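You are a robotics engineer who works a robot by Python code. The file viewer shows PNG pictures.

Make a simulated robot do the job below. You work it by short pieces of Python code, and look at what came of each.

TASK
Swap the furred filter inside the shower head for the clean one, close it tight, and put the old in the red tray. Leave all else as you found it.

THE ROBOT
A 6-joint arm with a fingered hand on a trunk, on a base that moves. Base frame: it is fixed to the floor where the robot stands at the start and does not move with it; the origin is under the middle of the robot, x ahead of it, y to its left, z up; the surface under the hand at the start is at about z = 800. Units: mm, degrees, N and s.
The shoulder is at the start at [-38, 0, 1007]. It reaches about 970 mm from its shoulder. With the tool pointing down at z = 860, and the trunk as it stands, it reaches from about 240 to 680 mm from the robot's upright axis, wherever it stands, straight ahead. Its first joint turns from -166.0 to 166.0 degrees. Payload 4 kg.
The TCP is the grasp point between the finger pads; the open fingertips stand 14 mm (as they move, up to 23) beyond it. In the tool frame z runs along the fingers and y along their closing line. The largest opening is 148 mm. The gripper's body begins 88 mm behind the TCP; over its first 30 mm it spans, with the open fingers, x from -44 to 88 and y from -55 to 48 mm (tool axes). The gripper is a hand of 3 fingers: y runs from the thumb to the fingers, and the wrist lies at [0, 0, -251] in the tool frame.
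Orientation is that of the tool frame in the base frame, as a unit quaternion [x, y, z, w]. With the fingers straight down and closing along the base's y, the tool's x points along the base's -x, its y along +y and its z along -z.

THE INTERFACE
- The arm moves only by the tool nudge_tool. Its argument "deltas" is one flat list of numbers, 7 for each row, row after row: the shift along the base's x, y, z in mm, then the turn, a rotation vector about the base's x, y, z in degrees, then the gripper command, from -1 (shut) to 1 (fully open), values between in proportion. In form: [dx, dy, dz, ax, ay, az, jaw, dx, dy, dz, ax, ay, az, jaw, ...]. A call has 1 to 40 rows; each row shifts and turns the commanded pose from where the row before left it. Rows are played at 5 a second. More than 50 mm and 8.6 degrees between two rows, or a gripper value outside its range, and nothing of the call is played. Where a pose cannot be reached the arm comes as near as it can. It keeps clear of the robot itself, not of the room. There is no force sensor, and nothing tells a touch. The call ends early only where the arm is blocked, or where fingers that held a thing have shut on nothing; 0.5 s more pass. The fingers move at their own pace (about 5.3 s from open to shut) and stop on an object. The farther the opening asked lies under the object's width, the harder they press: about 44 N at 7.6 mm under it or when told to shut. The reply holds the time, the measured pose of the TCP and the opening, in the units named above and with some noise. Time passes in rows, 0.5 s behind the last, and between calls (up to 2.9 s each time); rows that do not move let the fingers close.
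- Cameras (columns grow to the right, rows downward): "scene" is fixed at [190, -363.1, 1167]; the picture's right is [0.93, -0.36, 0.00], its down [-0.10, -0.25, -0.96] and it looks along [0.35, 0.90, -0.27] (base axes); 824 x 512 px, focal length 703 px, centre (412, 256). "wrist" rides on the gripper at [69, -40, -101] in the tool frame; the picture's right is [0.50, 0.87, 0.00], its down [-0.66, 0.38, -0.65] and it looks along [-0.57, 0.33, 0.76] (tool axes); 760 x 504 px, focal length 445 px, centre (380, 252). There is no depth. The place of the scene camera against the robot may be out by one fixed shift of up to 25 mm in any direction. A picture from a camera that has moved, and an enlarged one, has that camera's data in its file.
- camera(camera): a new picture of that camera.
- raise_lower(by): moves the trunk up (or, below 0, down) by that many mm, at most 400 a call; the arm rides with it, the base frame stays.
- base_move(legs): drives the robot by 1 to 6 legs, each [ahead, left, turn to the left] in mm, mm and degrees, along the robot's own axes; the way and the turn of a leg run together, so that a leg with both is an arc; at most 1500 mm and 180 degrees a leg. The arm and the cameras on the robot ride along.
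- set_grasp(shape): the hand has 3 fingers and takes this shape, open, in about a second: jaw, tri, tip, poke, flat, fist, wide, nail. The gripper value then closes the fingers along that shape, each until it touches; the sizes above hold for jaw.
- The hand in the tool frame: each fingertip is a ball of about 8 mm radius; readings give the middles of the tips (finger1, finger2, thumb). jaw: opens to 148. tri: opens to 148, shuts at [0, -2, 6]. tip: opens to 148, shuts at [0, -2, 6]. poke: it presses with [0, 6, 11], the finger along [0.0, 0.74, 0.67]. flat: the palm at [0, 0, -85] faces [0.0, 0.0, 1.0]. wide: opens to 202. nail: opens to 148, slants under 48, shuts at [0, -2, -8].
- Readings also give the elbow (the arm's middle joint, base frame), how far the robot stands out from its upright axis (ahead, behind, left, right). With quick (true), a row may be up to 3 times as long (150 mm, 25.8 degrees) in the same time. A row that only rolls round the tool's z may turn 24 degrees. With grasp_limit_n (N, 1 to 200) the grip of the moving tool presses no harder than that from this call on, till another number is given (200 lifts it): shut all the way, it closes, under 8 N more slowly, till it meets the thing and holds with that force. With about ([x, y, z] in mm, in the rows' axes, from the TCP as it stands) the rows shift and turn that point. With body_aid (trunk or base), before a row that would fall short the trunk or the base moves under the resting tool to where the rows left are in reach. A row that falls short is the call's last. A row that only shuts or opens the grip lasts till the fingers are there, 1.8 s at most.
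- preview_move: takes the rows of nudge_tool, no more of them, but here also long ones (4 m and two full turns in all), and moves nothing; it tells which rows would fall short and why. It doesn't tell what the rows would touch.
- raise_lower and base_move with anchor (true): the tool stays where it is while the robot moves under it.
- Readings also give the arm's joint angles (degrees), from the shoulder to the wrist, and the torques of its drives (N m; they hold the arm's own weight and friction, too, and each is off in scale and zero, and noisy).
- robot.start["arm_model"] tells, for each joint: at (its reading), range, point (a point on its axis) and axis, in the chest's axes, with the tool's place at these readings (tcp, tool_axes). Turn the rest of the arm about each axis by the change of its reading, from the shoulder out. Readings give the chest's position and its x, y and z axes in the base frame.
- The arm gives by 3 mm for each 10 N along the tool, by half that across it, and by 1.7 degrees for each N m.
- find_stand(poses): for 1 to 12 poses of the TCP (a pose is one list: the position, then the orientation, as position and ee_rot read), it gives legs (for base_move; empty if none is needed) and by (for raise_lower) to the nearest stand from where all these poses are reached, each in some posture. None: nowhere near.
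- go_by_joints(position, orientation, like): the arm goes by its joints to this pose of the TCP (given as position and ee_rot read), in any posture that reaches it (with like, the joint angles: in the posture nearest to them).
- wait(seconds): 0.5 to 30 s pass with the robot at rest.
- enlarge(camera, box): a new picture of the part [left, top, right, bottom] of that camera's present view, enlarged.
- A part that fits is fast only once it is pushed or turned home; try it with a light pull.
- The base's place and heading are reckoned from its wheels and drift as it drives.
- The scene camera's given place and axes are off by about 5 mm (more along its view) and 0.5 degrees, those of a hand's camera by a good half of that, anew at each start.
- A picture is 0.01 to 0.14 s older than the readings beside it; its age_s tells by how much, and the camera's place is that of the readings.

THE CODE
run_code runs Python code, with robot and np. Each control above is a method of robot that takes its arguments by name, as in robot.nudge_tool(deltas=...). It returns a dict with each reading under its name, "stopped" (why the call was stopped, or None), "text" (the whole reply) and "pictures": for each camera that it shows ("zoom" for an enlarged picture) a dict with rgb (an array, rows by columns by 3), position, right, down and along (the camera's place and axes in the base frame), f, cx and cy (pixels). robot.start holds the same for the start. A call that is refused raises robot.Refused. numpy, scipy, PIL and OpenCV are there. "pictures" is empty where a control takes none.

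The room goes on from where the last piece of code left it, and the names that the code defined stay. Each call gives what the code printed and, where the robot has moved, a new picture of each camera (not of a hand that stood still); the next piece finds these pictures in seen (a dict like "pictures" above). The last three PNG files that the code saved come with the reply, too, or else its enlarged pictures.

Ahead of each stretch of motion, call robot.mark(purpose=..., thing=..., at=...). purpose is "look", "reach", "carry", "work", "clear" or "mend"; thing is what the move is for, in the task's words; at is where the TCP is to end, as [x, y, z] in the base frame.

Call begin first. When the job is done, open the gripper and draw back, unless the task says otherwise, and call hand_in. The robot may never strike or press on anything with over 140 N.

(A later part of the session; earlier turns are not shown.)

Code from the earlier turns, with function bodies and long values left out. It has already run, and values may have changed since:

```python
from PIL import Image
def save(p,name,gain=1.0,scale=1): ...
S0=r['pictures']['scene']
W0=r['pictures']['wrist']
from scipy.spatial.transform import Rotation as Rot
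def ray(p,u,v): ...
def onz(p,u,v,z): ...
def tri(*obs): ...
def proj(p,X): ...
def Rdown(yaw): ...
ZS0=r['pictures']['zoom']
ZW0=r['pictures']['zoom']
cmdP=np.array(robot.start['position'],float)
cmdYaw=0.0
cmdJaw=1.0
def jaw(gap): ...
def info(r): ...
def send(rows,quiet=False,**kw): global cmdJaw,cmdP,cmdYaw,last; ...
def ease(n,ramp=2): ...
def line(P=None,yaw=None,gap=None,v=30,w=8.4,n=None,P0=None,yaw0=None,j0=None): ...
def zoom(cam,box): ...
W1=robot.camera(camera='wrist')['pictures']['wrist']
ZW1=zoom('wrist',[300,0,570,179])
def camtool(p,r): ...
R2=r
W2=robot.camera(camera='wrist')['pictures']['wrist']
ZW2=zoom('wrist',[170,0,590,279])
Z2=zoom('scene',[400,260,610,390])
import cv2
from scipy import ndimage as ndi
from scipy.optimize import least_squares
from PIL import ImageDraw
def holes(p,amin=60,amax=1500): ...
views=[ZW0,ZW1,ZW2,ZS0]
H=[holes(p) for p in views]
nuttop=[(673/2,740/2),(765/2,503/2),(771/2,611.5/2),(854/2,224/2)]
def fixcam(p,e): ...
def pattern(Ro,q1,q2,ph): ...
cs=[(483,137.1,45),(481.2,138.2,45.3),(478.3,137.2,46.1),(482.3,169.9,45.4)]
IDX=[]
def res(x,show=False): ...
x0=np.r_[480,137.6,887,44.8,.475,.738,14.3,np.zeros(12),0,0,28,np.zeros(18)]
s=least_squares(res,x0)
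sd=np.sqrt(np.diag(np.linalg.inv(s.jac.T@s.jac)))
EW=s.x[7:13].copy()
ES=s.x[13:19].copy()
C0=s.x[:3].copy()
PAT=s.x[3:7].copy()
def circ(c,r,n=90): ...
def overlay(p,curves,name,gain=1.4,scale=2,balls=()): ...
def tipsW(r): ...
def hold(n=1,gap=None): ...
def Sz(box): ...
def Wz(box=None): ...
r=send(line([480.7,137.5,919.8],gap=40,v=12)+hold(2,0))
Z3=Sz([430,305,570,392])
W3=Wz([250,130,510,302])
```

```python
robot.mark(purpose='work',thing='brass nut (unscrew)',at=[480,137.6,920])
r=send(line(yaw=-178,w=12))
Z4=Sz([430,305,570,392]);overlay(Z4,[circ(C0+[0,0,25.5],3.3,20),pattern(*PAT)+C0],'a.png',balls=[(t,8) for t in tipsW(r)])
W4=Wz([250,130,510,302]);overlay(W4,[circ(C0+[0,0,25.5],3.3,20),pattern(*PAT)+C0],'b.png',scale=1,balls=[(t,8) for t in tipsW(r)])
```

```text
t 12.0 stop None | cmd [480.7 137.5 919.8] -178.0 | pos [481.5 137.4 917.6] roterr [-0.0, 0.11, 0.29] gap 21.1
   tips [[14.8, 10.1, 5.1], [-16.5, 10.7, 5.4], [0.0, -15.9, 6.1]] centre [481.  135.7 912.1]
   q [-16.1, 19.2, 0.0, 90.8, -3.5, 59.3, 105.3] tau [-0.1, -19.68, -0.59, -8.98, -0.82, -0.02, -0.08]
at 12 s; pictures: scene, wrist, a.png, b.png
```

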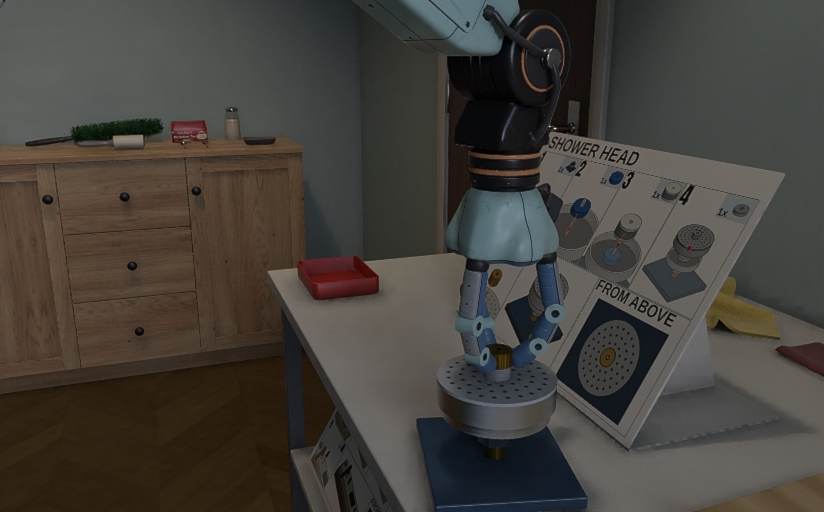

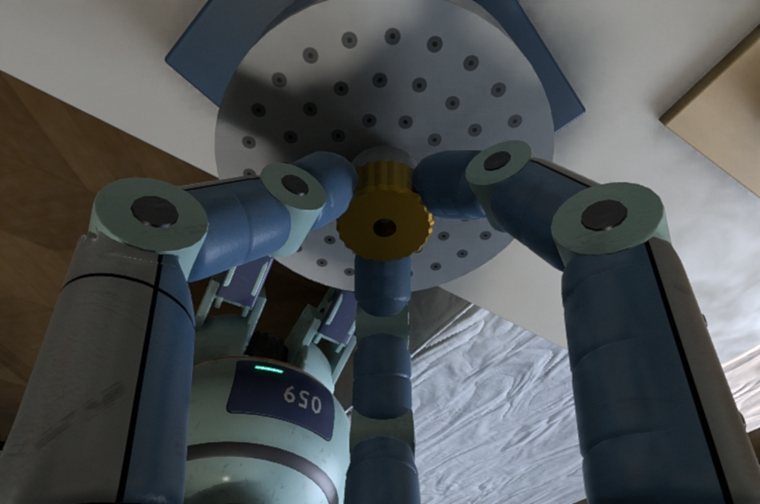

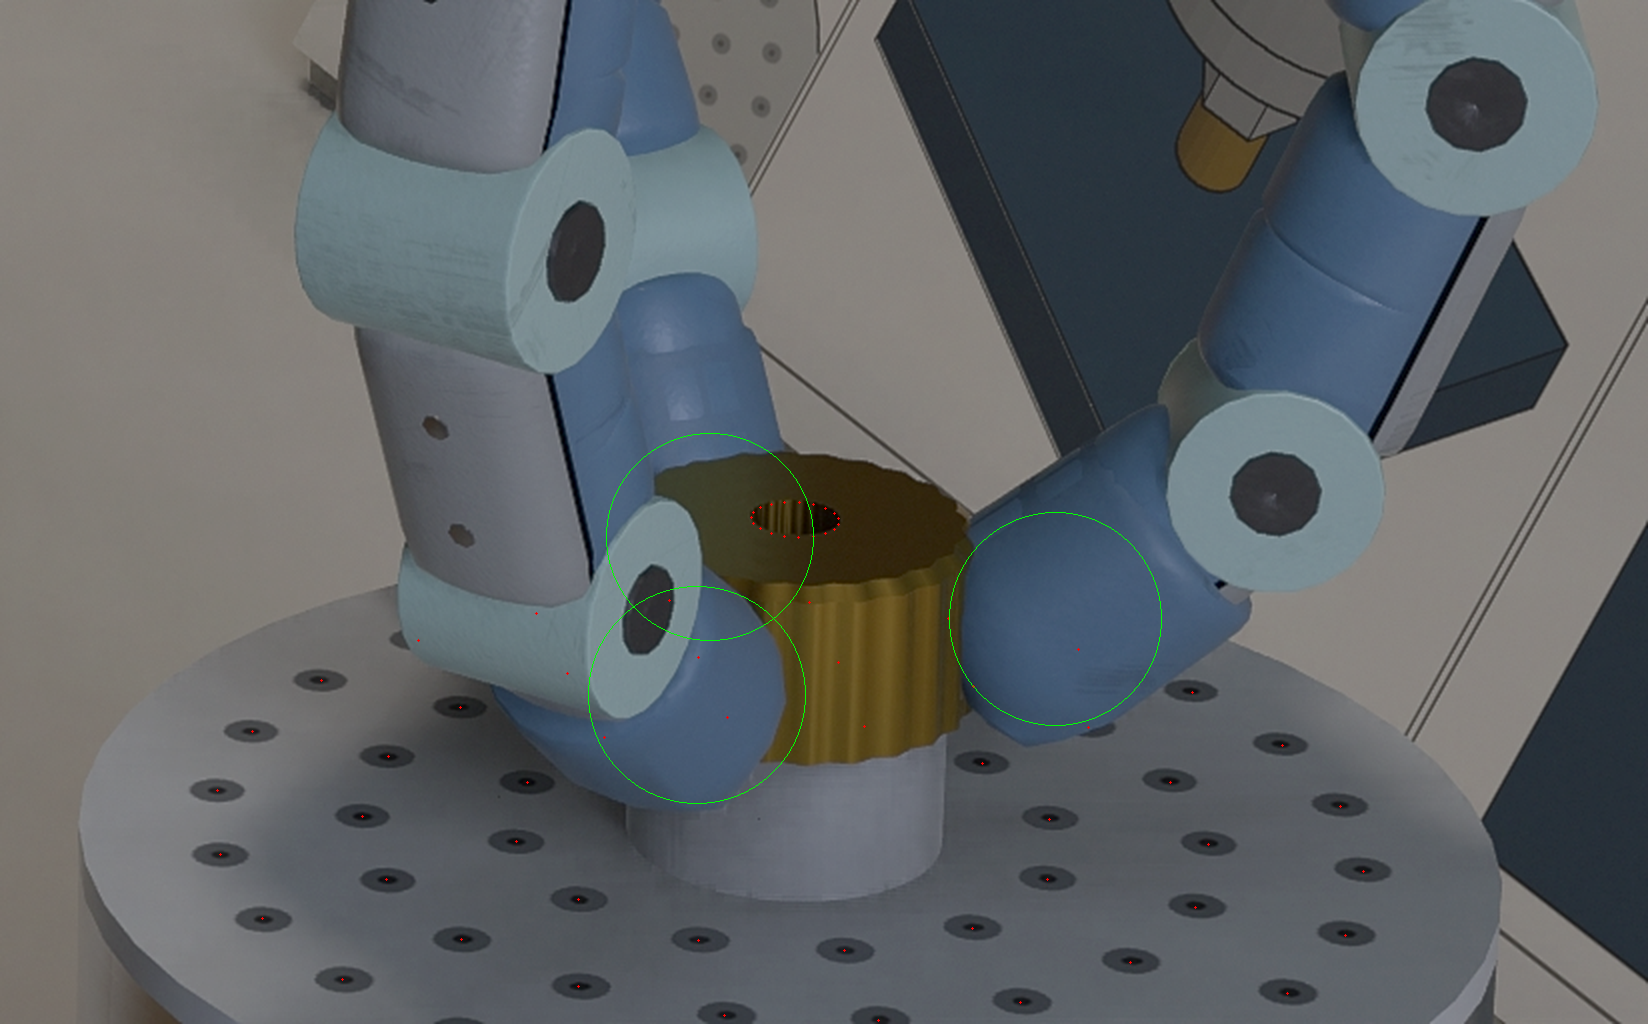

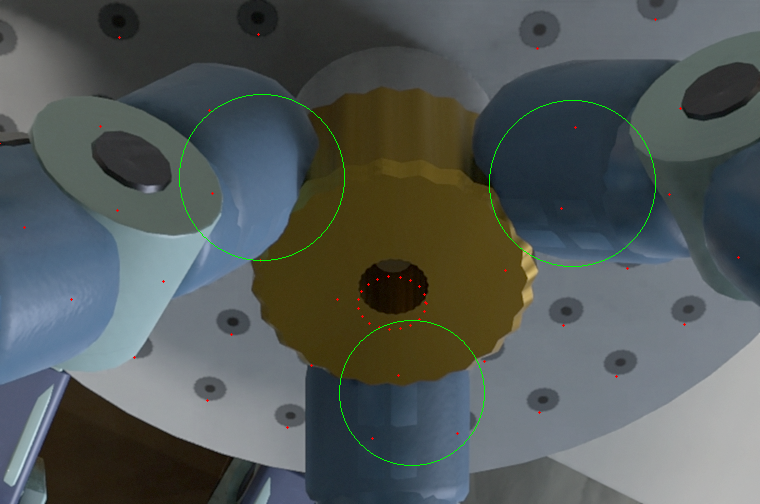

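```python
def roll(yaw,dz=0,w=23,gap=None):
    # roll about the tool axis; falls back to 8.4 deg rows when a rise is not allowed in fast rows
    return line(cmdP+[0,0,dz],yaw,w=w,gap=gap)
try:
    r=send(roll(96,0.8,w=20))
except robot.Refused as e:
    print('refused',e)
    r=send(roll(96,0,w=20)+[[0,0,.8,0,0,0,-1]])
NB=[430,305,570,392]
def nutpic(name='a.png',zs=(25.5,)):
    Z=Sz(NB);overlay(Z,[circ(C0+[0,0,z],3.3,20) for z in zs]+[pattern(*PAT)+C0],name,scale=1.5);return Z
def nutz(Z):
    a=Z['rgb'].astype(float);m=(a[...,0]>1.6*a[...,2]+3)&(a[...,0]>12)
    u,v=proj(Z,C0+[0,0,25.5]);lab,n=ndi.label(m);k=lab[int(v)+30,int(u)]
    return m
Z5=nutpic()
W5=Wz([250,130,510,302]);save(W5,'b.png',1.5)
```

```text
t 15.5 stop None | cmd [480.7 137.5 920.6] 96.0 | pos [481.2 138.2 918. ] roterr [-0.25, 0.07, 0.16] gap 21.2
   tips [[16.1, 9.4, 5.3], [-15.4, 10.2, 5.0], [0.5, -17.3, 5.1]] centre [480.5 137.7 912.9]
   q [-16.2, 19.2, 0.0, 90.7, -3.9, 59.5, -168.4] tau [-3.87, -19.72, -0.63, -7.57, 0.61, 0.52, -0.01]
at 15 s; pictures: scene, wrist, a.png, b.png
```

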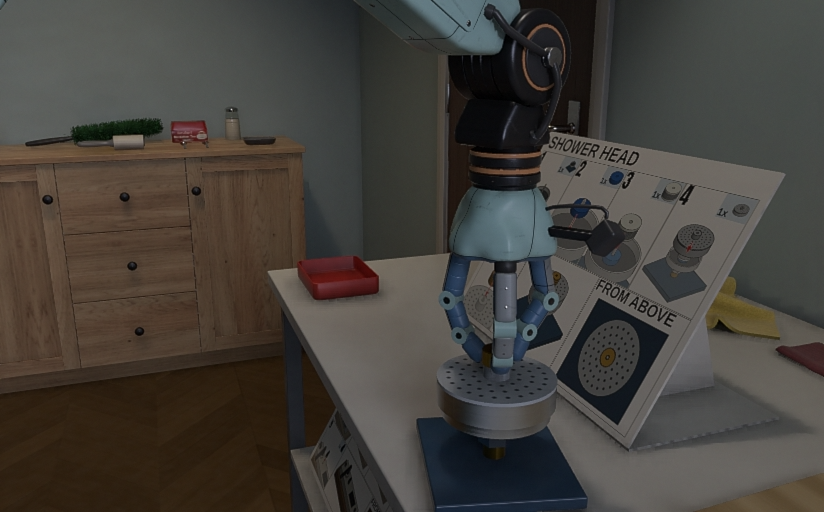

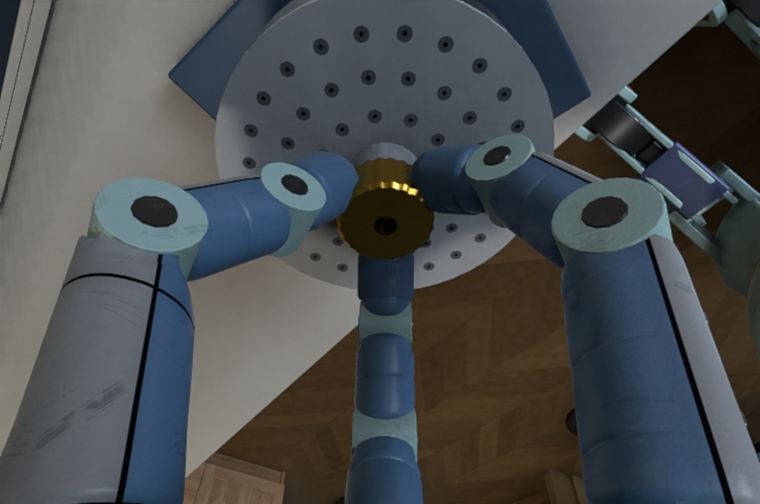

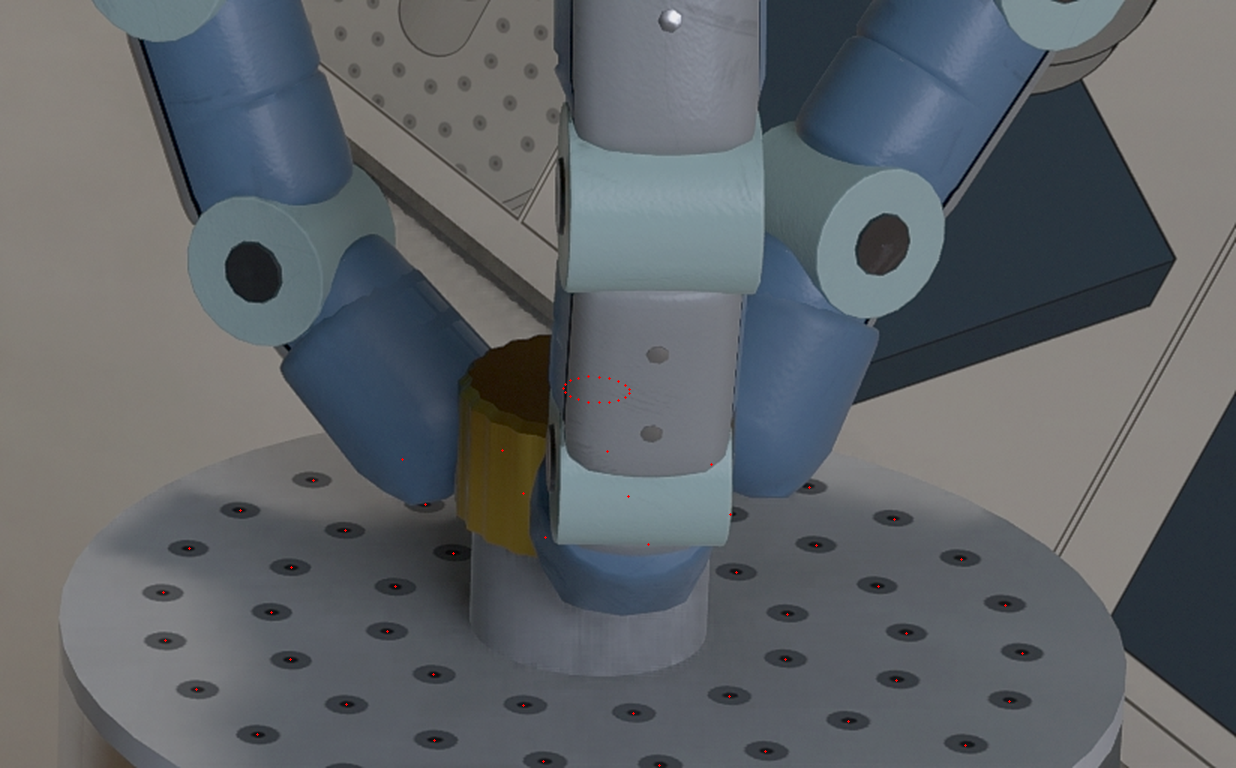

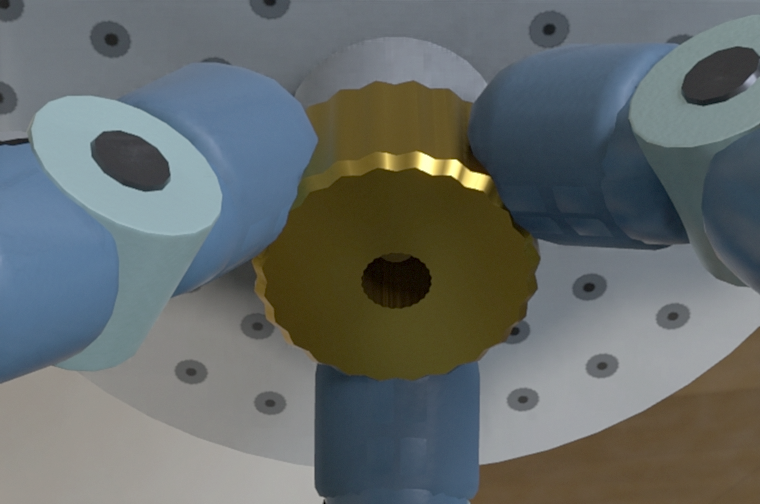

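```python
robot.mark(purpose='work',thing='brass nut (wind back for next unscrewing stroke)',at=[480,137.6,920])
r=send(hold(1,38)+roll(-238,0,w=23.5))
Z6=nutpic()
def nuthole(Z):
    # top face of the nut: silhouette top edge and left/right edges of the brass
    a=cv2.GaussianBlur(Z['rgb'].astype(np.float32),(0,0),.8);m=(a[...,2]<0.55*a[...,0])&(a[...,0]>8)
    u,v=proj(Z,C0+[0,0,25.5]);u=int(u)
    lab,n=ndi.label(m);k=np.bincount(lab[int(v)-30:int(v)+60,u-40:u+40].ravel())[1:].argmax()+1;mm=lab==k
    tops=[np.nonzero(mm[:,c])[0].min() for c in range(u-15,u+15) if mm[:,c].any()]
    bots=[np.nonzero(mm[:,c])[0].max() for c in range(u-15,u+5) if mm[:,c].any()]
    return np.mean(tops),np.mean(bots)
kz=(proj(Z6,C0+[0,0,25.5])-proj(Z6,C0+[0,0,26.5]))[1]
print(nuthole(Z3),nuthole(Z4),nuthole(Z6),kz,(np.array(nuthole(Z3))-nuthole(Z6))/kz*100)
W6=Wz([250,130,510,302]);overlay(W6,[circ(C0+[0,0,26.3],3.3,20),pattern(*PAT)+C0],'b.png',scale=1,balls=[(t,8) for t in tipsW(r)])
```

```text
t 20.3 stop None | cmd [480.7 137.5 920.6] -238.0 | pos [479.2 137.  918.3] roterr [-0.26, 0.01, -0.41] gap 22.8
   tips [[16.1, 9.4, 5.3], [-15.3, 9.3, 5.1], [-0.2, -18.4, 5.5]] centre [479.2 136.8 913. ]
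   q [-16.2, 19.1, 0.0, 90.8, -3.9, 59.5, 166.1] tau [-2.06, -20.41, -0.72, -9.34, 0.05, -0.55, -0.05]
(np.float64(228.06666666666666), np.float64(381.25)) (np.float64(227.8), np.float64(379.85)) (np.float64(227.56666666666666), np.float64(380.7)) 6.1613609347027705 [8.1 8.9]
at 20 s; pictures: scene, wrist, a.png, b.png
```

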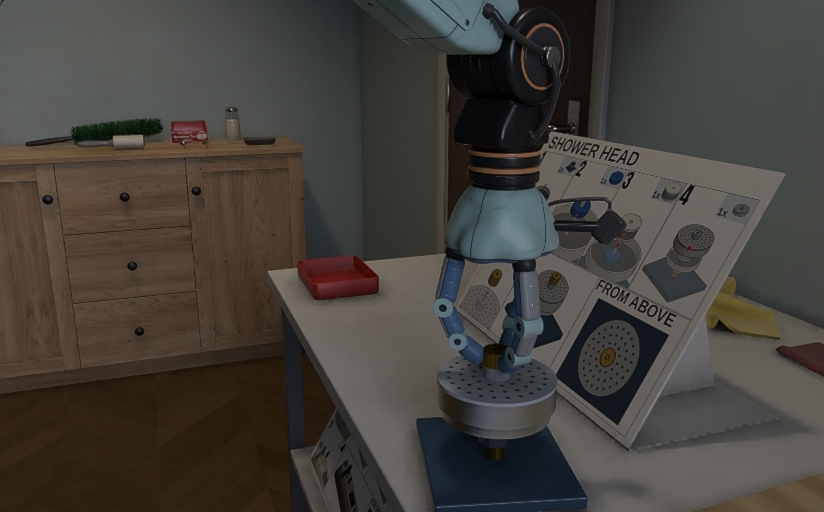

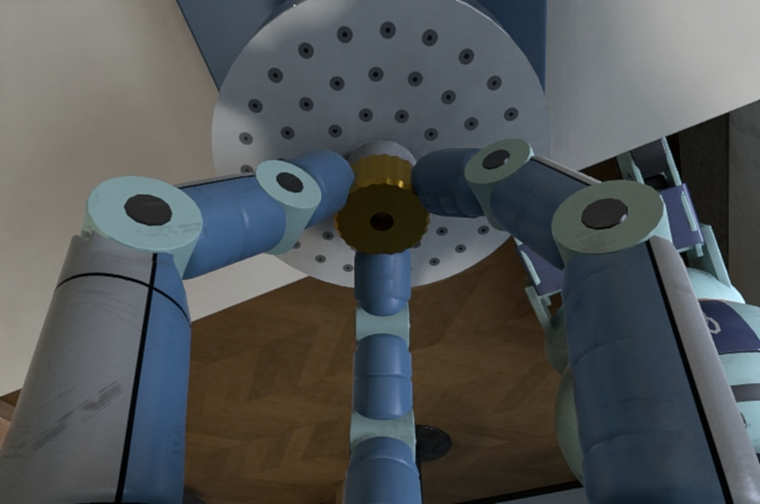

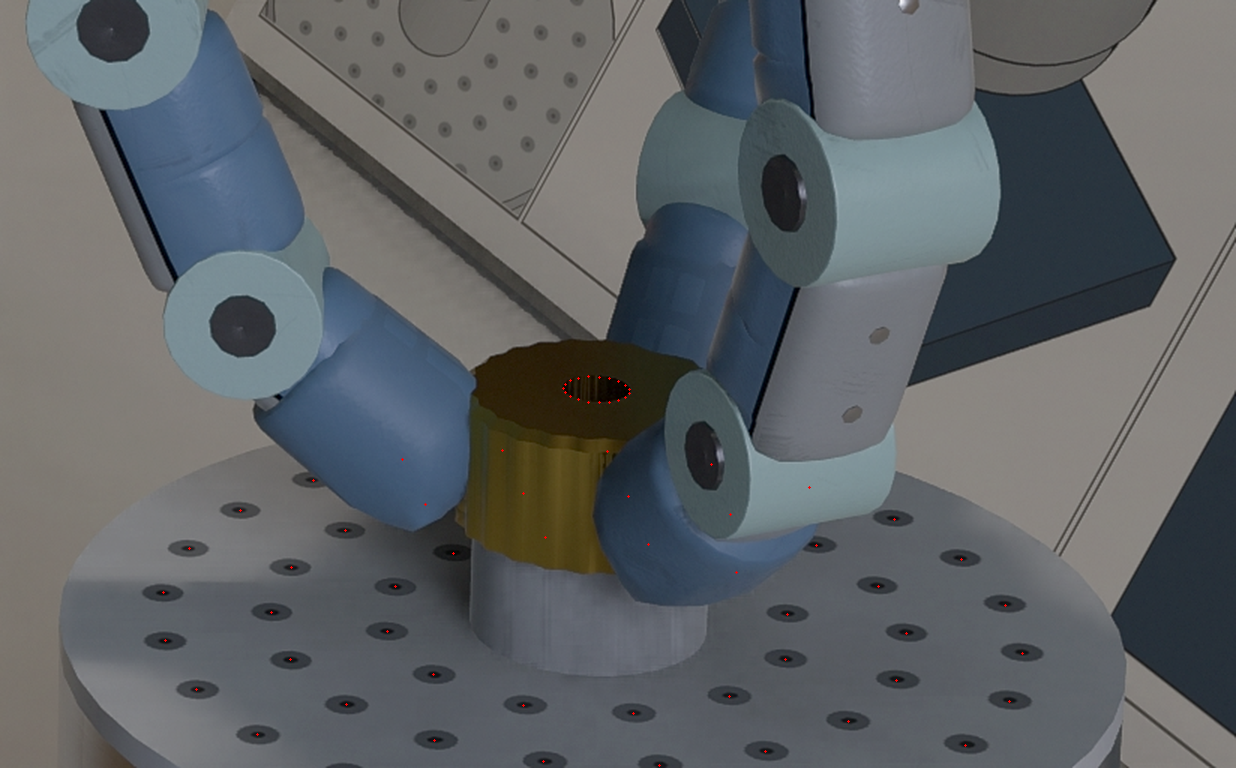

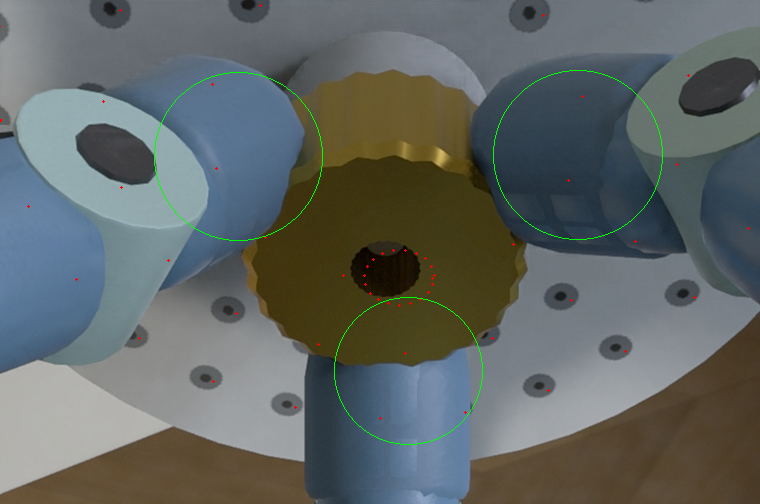

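```python
class Path:
    def __init__(s): s.P=cmdP.copy();s.yaw=cmdYaw;s.j=cmdJaw;s.rows=[]
    def add(s,rows):
        for r_ in rows:
            s.rows.append(list(r_));s.P=s.P+np.array(r_[:3]);s.yaw+=r_[5];s.j=r_[6]
        return s
    def to(s,P=None,yaw=None,gap=None,v=30,w=8.4,n=None): return s.add(line(P,yaw,gap,v,w,n,s.P,s.yaw,s.j))
    def by(s,d,**k): return s.to(s.P+np.array(d,float),**k)
    def roll(s,yaw,dz=0,w=23.5):
        a=yaw-s.yaw;n=1
        while True:
            k=np.array([.5]+[1]*n+[.5]);k/=k.sum()
            if abs(a)*k.max()<=w: break
            n+=1
        return s.add([[0,0,dz*x,0,0,a*x,s.j] for x in k])
    def grip(s,gap,n=1): return s.add([[0,0,0,0,0,0,jaw(gap)]]*n)
    def wait(s,n=1): return s.add([[0,0,0,0,0,0,s.j]]*n)
    def show(s):
        with np.printoptions(precision=2): print(np.array(s.rows))
        return s
    def go(s,**k):
        assert len(s.rows)<=40,len(s.rows)
        return send(s.rows,**k)
robot.mark(purpose='mend',thing='brass nut (unscrew the stroke again)',at=[480,137.6,920])
r=Path().roll(96,0.2).go()
robot.mark(purpose='work',thing='brass nut (wind back for next unscrewing stroke)',at=[480,137.6,920])
r=Path().grip(38).go()
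assert r['finger_gap']>33
r=Path().roll(-238).go()
Z6=nutpic()
print('rise',np.round((np.array(nuthole(Z3))-nuthole(Z6))/kz,2).tolist())
W6=Wz([250,130,510,302]);overlay(W6,[circ(C0+[0,0,26.3],3.3,20),pattern(*PAT)+C0],'b.png',scale=1,balls=[(t,8) for t in tipsW(r)])
```

```text
t 24.0 stop None | cmd [480.7 137.5 920.8] 96.0 | pos [478.3 137.3 920.4] roterr [-0.15, -0.17, 0.16] gap 22.8
   tips [[15.2, 8.8, 4.5], [-14.1, 7.3, 4.9], [-0.2, -18.4, 5.5]] centre [479.1 137.1 915.4]
   q [-16.3, 18.9, 0.0, 91.1, -3.9, 59.3, -168.3] tau [-4.11, -19.18, -0.56, -8.24, 0.78, -0.28, -0.07]
t 25.0 stop None | cmd [480.7 137.5 920.8] 96.0 | pos [478.4 138.1 920.6] roterr [-0.08, -0.09, -0.09] gap 39.9
   tips [[24.2, 14.4, 5.7], [-23.3, 12.2, 4.6], [-0.2, -26.6, 5.8]] centre [478.4 137.9 915.2]
   q [-16.3, 18.8, 0.0, 90.9, -3.8, 59.5, -168.1] tau [-1.55, -16.83, -0.58, -6.91, -0.07, -0.05, 0.04]
t 28.6 stop None | cmd [480.7 137.5 920.8] -238.0 | pos [480.6 137.3 920.7] roterr [0.36, -0.07, -0.31] gap 39.4
   tips [[24.2, 14.4, 5.7], [-22.9, 12.3, 6.1], [-0.2, -26.6, 5.8]] centre [480.8 137.  914.8]
   q [-16.0, 19.0, 0.0, 90.7, -3.2, 59.6, 165.6] tau [-1.63, -17.25, -0.67, -6.87, -0.11, -0.1, -0.07]
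rise [0.92, 0.97]
at 29 s; pictures: scene, wrist, a.png, b.png
```

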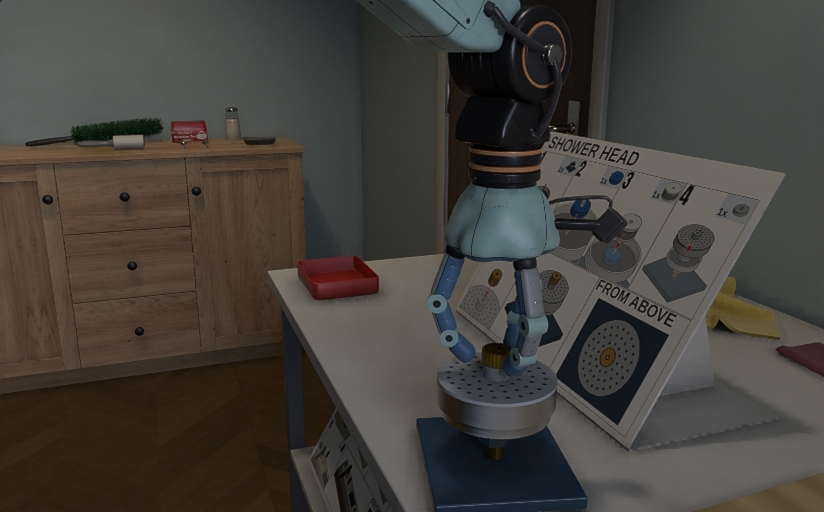

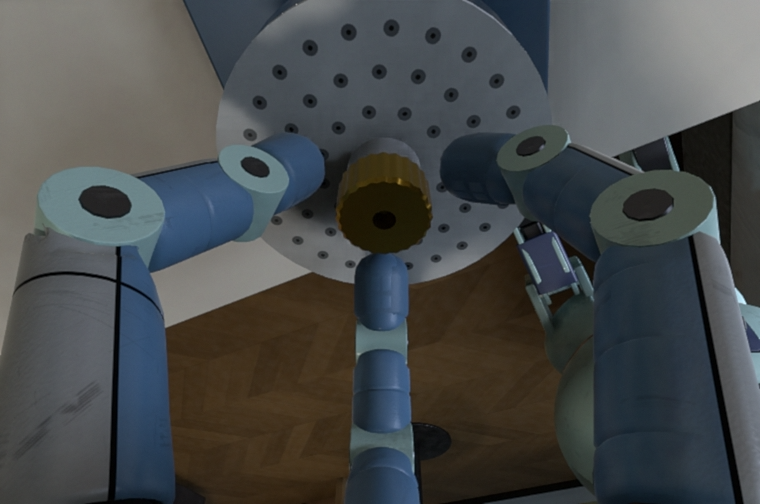

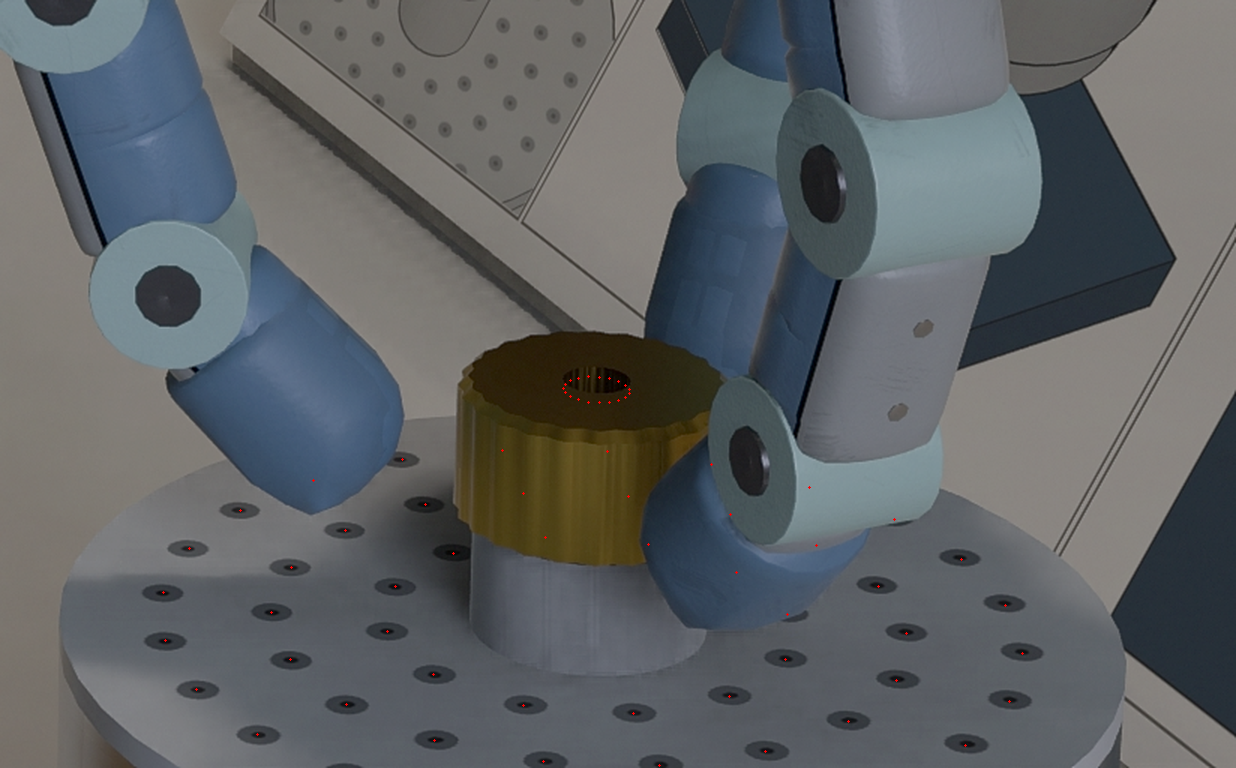

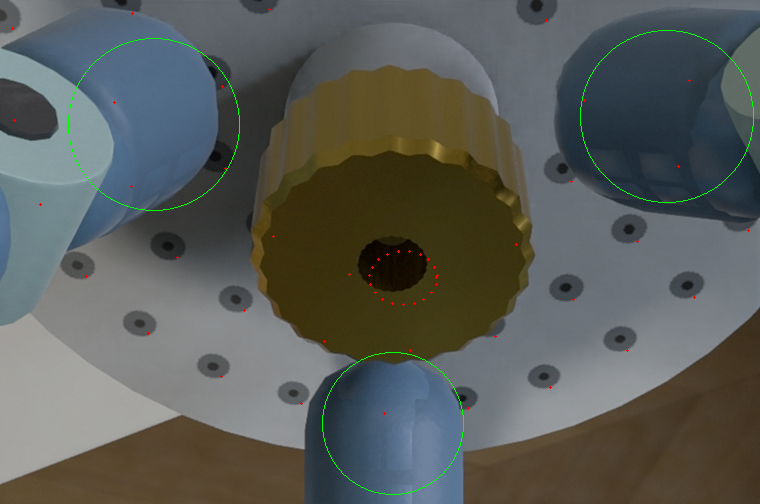

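```python
def nutleft(Z,c0=326,c1=350):
    a=cv2.GaussianBlur(Z['rgb'].astype(np.float32),(0,0),.8);m=(a[...,2]<0.55*a[...,0])&(a[...,0]>8)
    lab,n=ndi.label(m);k=np.bincount(lab[100:380,c0:c1].ravel())[1:].argmax()+1;mm=lab==k
    return np.array([np.mean([np.nonzero(mm[:,c])[0].min() for c in range(c0,c1) if mm[:,c].any()]),np.mean([np.nonzero(mm[:,c])[0].max() for c in range(c0,c1) if mm[:,c].any()])])
REF=nutleft(Z3);print((REF-nutleft(Z5))/kz*100,(REF-nutleft(Z6))/kz*100)
def rise(Z): return np.round((REF-nutleft(Z))/kz,2)
robot.mark(purpose='work',thing='brass nut (unscrew)',at=[480,137.6,922])
r=Path().grip(0).roll(96,2.0).go(grasp_limit_n=20)
Z=nutpic();print('rise',rise(Z).tolist())
W=Wz([250,130,510,302]);save(W,'b.png',1.5)
```

```text
[90.6 83.9] [97.4 97.4]
t 33.3 stop None | cmd [480.7 137.5 922.8] 96.0 | pos [480.4 137.3 921. ] roterr [0.08, 0.09, 0.0] gap 25.1
   tips [[16.9, 9.2, 5.5], [-15.2, 8.8, 5.4], [0.4, -18.7, 5.2]] centre [480.7 136.6 915.6]
   q [-16.0, 19.0, 0.0, 90.6, -3.3, 59.8, -168.6] tau [-0.54, -18.62, -0.58, -7.53, -0.53, 0.13, 0.04]
rise [1.86, 1.51]
at 33 s; pictures: scene, wrist, a.png, b.png
```

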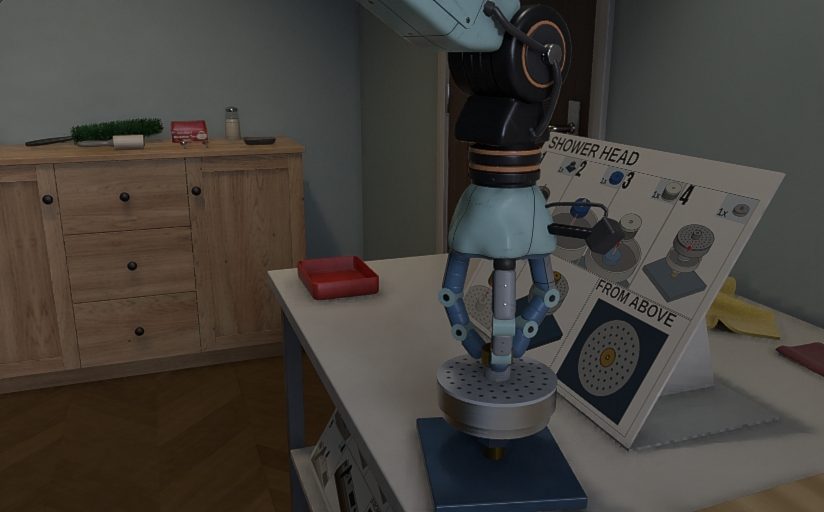

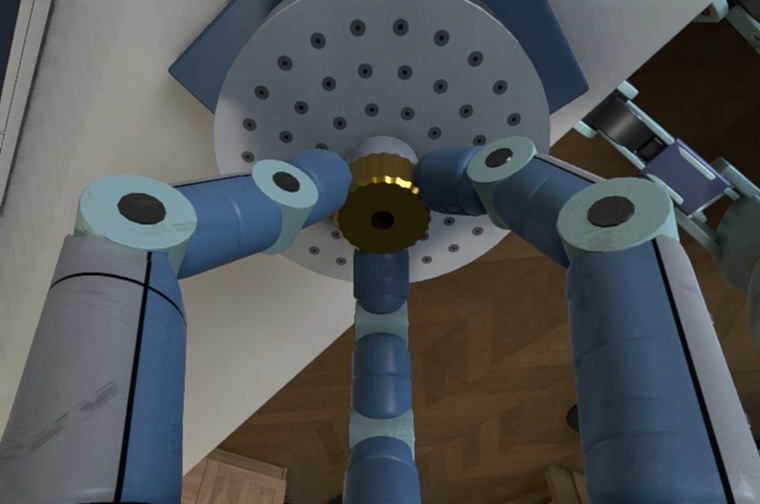

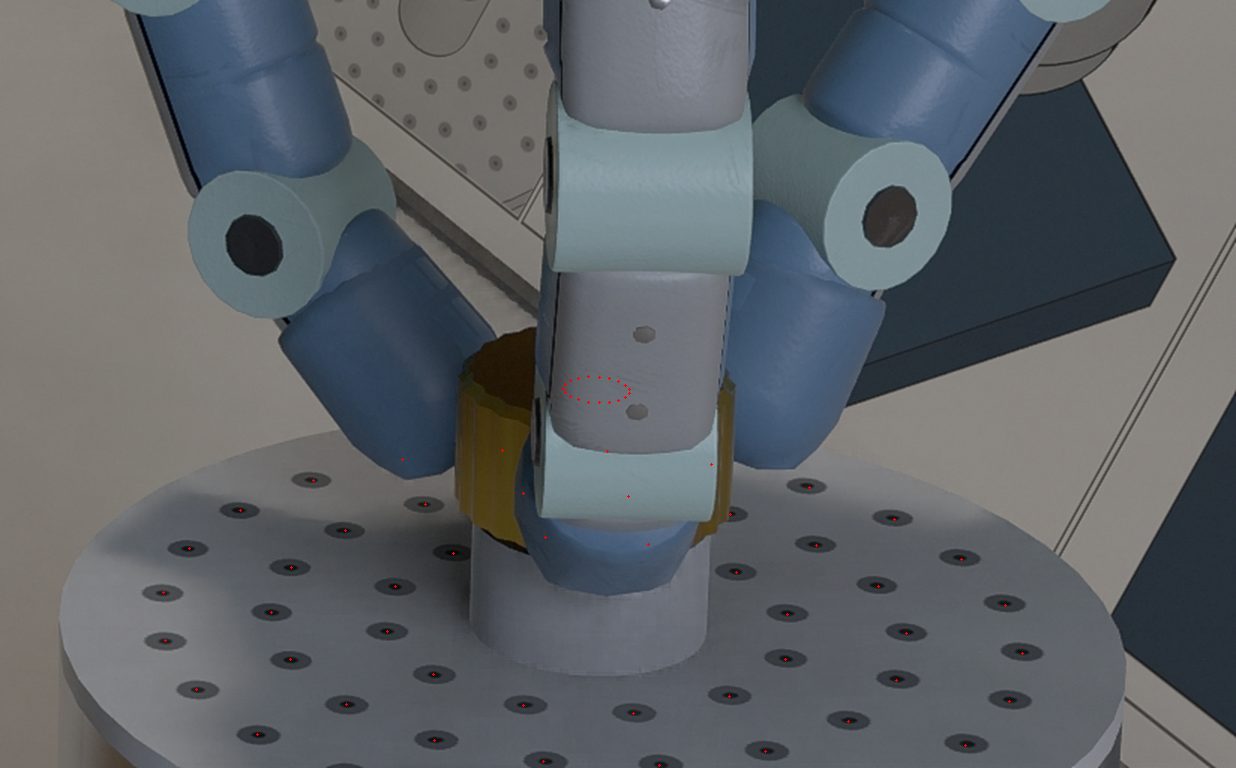

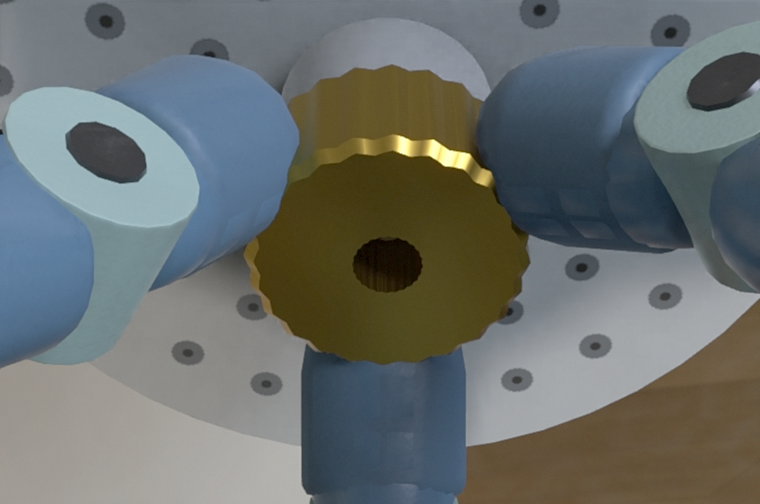

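```python
cur=1.86
for i in range(3):
    robot.mark(purpose='work',thing='brass nut (wind back for next unscrewing stroke)',at=(cmdP+[0,0,-1.6]).tolist())
    r=Path().grip(38).roll(-238,-1.7).go(quiet=True)
    assert not r['stopped'] and r['finger_gap']>33
    print('after wind back',r['position'],rise(Sz(NB)).tolist())
    robot.mark(purpose='work',thing='brass nut (unscrew)',at=(cmdP+[0,0,2.5]).tolist())
    r=Path().grip(0).roll(96,2.5).go()
    Z=nutpic();h=rise(Z);print('rise',h.tolist(),'expected',cur+.93)
    ok=abs(h[0]-cur-.93)<0.22;cur=h[0]
    if not ok or r['stopped']: break
W=Wz([250,130,510,302]);save(W,'b.png',1.5)
```

```text
after wind back [479.6, 138.1, 920.0] [1.87, 1.62]
t 42.6 stop None | cmd [480.7 137.5 923.6] 96.0 | pos [480.9 139.4 920.7] roterr [0.16, 0.01, 0.16] gap 23.4
   tips [[18.0, 10.1, 4.6], [-15.5, 8.0, 6.3], [0.6, -17.6, 4.3]] centre [480.8 138.4 915.6]
   q [-16.1, 18.8, 0.0, 90.9, -3.4, 59.5, -168.6] tau [-1.68, -21.5, -0.56, -8.26, -0.13, 0.68, -0.02]
rise [2.76, 4.54] expected 2.79
after wind back [480.5, 136.1, 921.7] [2.76, 2.65]
t 51.8 stop None | cmd [480.7 137.5 924.4] 96.0 | pos [481.  137.9 922.7] roterr [-0.01, 0.16, 0.32] gap 22.1
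   tips [[17.0, 10.1, 5.7], [-16.2, 9.3, 4.8], [0.7, -18.7, 5.7]] centre [480.8 137.4 917.3]
   q [-16.1, 18.8, 0.0, 90.5, -3.5, 60.1, -168.7] tau [-2.11, -21.3, -0.56, -8.32, -0.18, 0.76, -0.07]
rise [3.58, 3.33] expected 3.69
after wind back [478.9, 136.9, 923.1] [3.66, 3.6]
t 60.9 stop None | cmd [480.7 137.5 925.2] 96.0 | pos [479.1 139.  925.7] roterr [0.08, 0.09, 0.16] gap 25.4
   tips [[16.8, 8.4, 4.9], [-15.4, 9.7, 5.6], [-0.1, -18.3, 5.0]] centre [479.2 138.6 920.5]
   q [-16.2, 18.8, 0.0, 90.1, -3.4, 60.6, -168.5] tau [-1.45, -17.39, -0.5, -7.27, -0.04, -0.09, 0.0]
rise [7.44, 7.28] expected 4.51
at 61 s; pictures: scene, wrist, a.png, b.png
```

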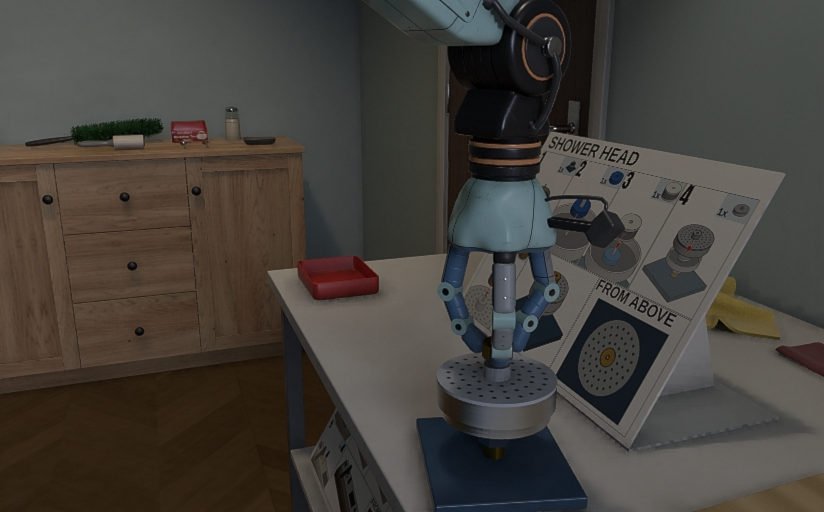

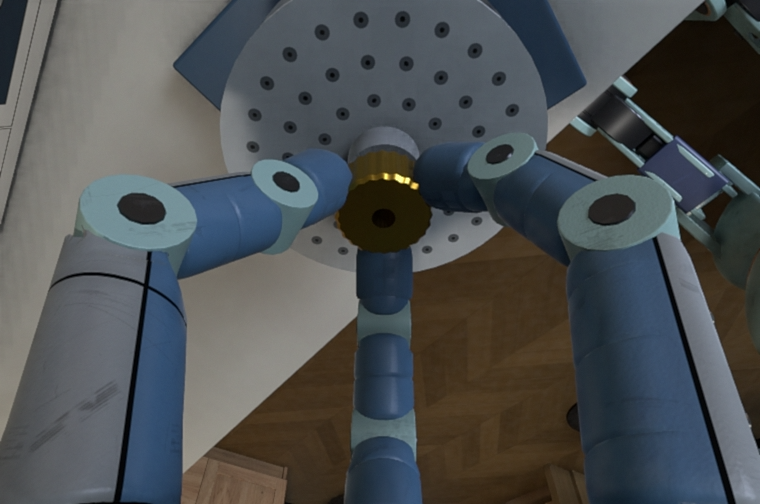

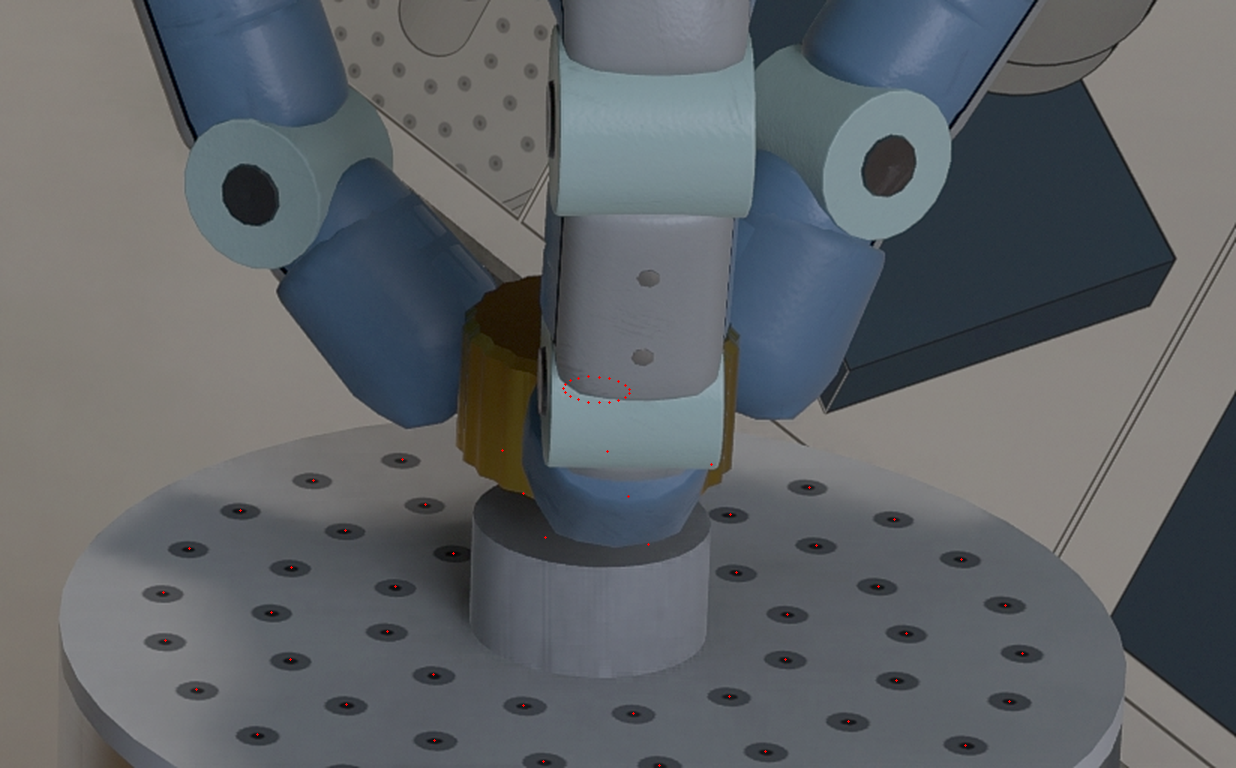

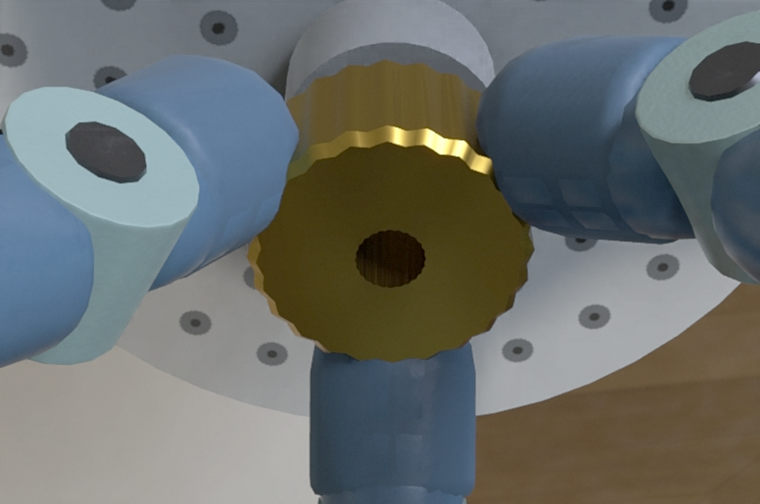

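```python
s0=fixcam(S0,ES);w0=fixcam(W0,EW);w1=fixcam(W1,EW);w2=fixcam(W2,EW)
def edgepts(p,a,b,n=25,half=6,sign=0):
    g=cv2.GaussianBlur(p['rgb'].astype(np.float32).mean(2),(0,0),.7);a=np.array(a,float);b=np.array(b,float)
    t=(b-a)/np.linalg.norm(b-a);nn=np.array([-t[1],t[0]]);ss=np.arange(-half,half+.01,.1);out=[]
    for k in np.linspace(0,1,n):
        c=a+k*(b-a);P=c+ss[:,None]*nn
        pr=np.mean([ndi.map_coordinates(g,[P[:,1]-.5+t[1]*o,P[:,0]-.5+t[0]*o],order=3,mode='nearest') for o in(-1,0,1)],0)
        d=np.gradient(pr);d=np.abs(d) if sign==0 else d*sign
        out.append(P[d.argmax()])
    return np.array(out)
E=[(w0,edgepts(w0,(330,10),(670,232),n=8,half=4)),(w1,edgepts(w1,(268,10),(264,150),n=8)),(w2,edgepts(w2,(150,314),(320,245),n=8)),(s0,edgepts(s0,(300,325),(405,505),n=8,half=4))]
for z in (800,806,812,818):
    print(z)
    for p,e in E:
        X=np.array([onz(p,*uv,z) for uv in e]);k=np.polyfit(X[:,1],X[:,0],1);print('   x at y=150: %.1f slope %.3f  sd %.1f'%(np.polyval(k,150),k[0],np.std(X[:,0]-np.polyval(k,X[:,1]))),X[[0,-1],1])
print('base far-left top corner',tri((s0,417,419),(w0,376,134)))
print('card BL',tri((s0,457,311),(w0,516,363)))
print('card BR',tri((s0,629,447),(w0,176,231)))
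print('card foot',tri((s0,628.85,452.3),(w1,590,93.5)))
for X in [(445,300,812),(450,280,812),(465,400,812),(465,380,812)]: print(X,proj(s0,X))
Zb=Sz([400,400,600,512]);save(Zb,'a.png',1.6,2);print(Zb['rgb'].shape)
Wn=Wz();save(Wn,'b.png',1.3,2)
```

```text
800
   x at y=150: 380.4 slope 0.028  sd 0.0 [156.8 519.4]
   x at y=150: 380.4 slope 0.028  sd 0.1 [127.5  23.9]
   x at y=150: 381.3 slope 0.028  sd 0.0 [406.3 239.5]
   x at y=150: 380.5 slope 0.028  sd 0.1 [562.5 113.6]
806
   x at y=150: 378.9 slope 0.028  sd 0.0 [156.7 512.7]
   x at y=150: 381.5 slope 0.028  sd 0.1 [129.1  27.3]
   x at y=150: 385.3 slope 0.028  sd 0.0 [399.  236.2]
   x at y=150: 377.8 slope 0.028  sd 0.1 [547.2 105.7]
812
   x at y=150: 377.5 slope 0.028  sd 0.0 [156.6 506.1]
   x at y=150: 382.5 slope 0.028  sd 0.1 [130.6  30.8]
   x at y=150: 389.3 slope 0.028  sd 0.0 [391.6 232.9]
   x at y=150: 375.0 slope 0.028  sd 0.1 [531.9  97.7]
818
   x at y=150: 376.0 slope 0.028  sd 0.0 [156.5 499.4]
   x at y=150: 383.6 slope 0.028  sd 0.1 [132.1  34.2]
   x at y=150: 393.4 slope 0.028  sd 0.0 [384.3 229.6]
   x at y=150: 372.2 slope 0.028  sd 0.1 [516.6  89.8]
base far-left top corner (array([437.2, 224.2, 814.8]), [0.7, 0.7])
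card BL (array([627.2, 533.4, 800.3]), [0.9, 0.9])
card BR (array([614.2, 112.3, 807.6]), [1.2, 1.2])
card foot (array([613.3, 111.7, 801.4]), [0.2, 0.2])
(445, 300, 812) [397.5 389.2]
(450, 280, 812) [408.1 396.1]
(465, 400, 812) [384.5 353.1]
(465, 380, 812) [389.9 359.1]
(512, 824, 3)
at 61 s; pictures: a.png, b.png
```

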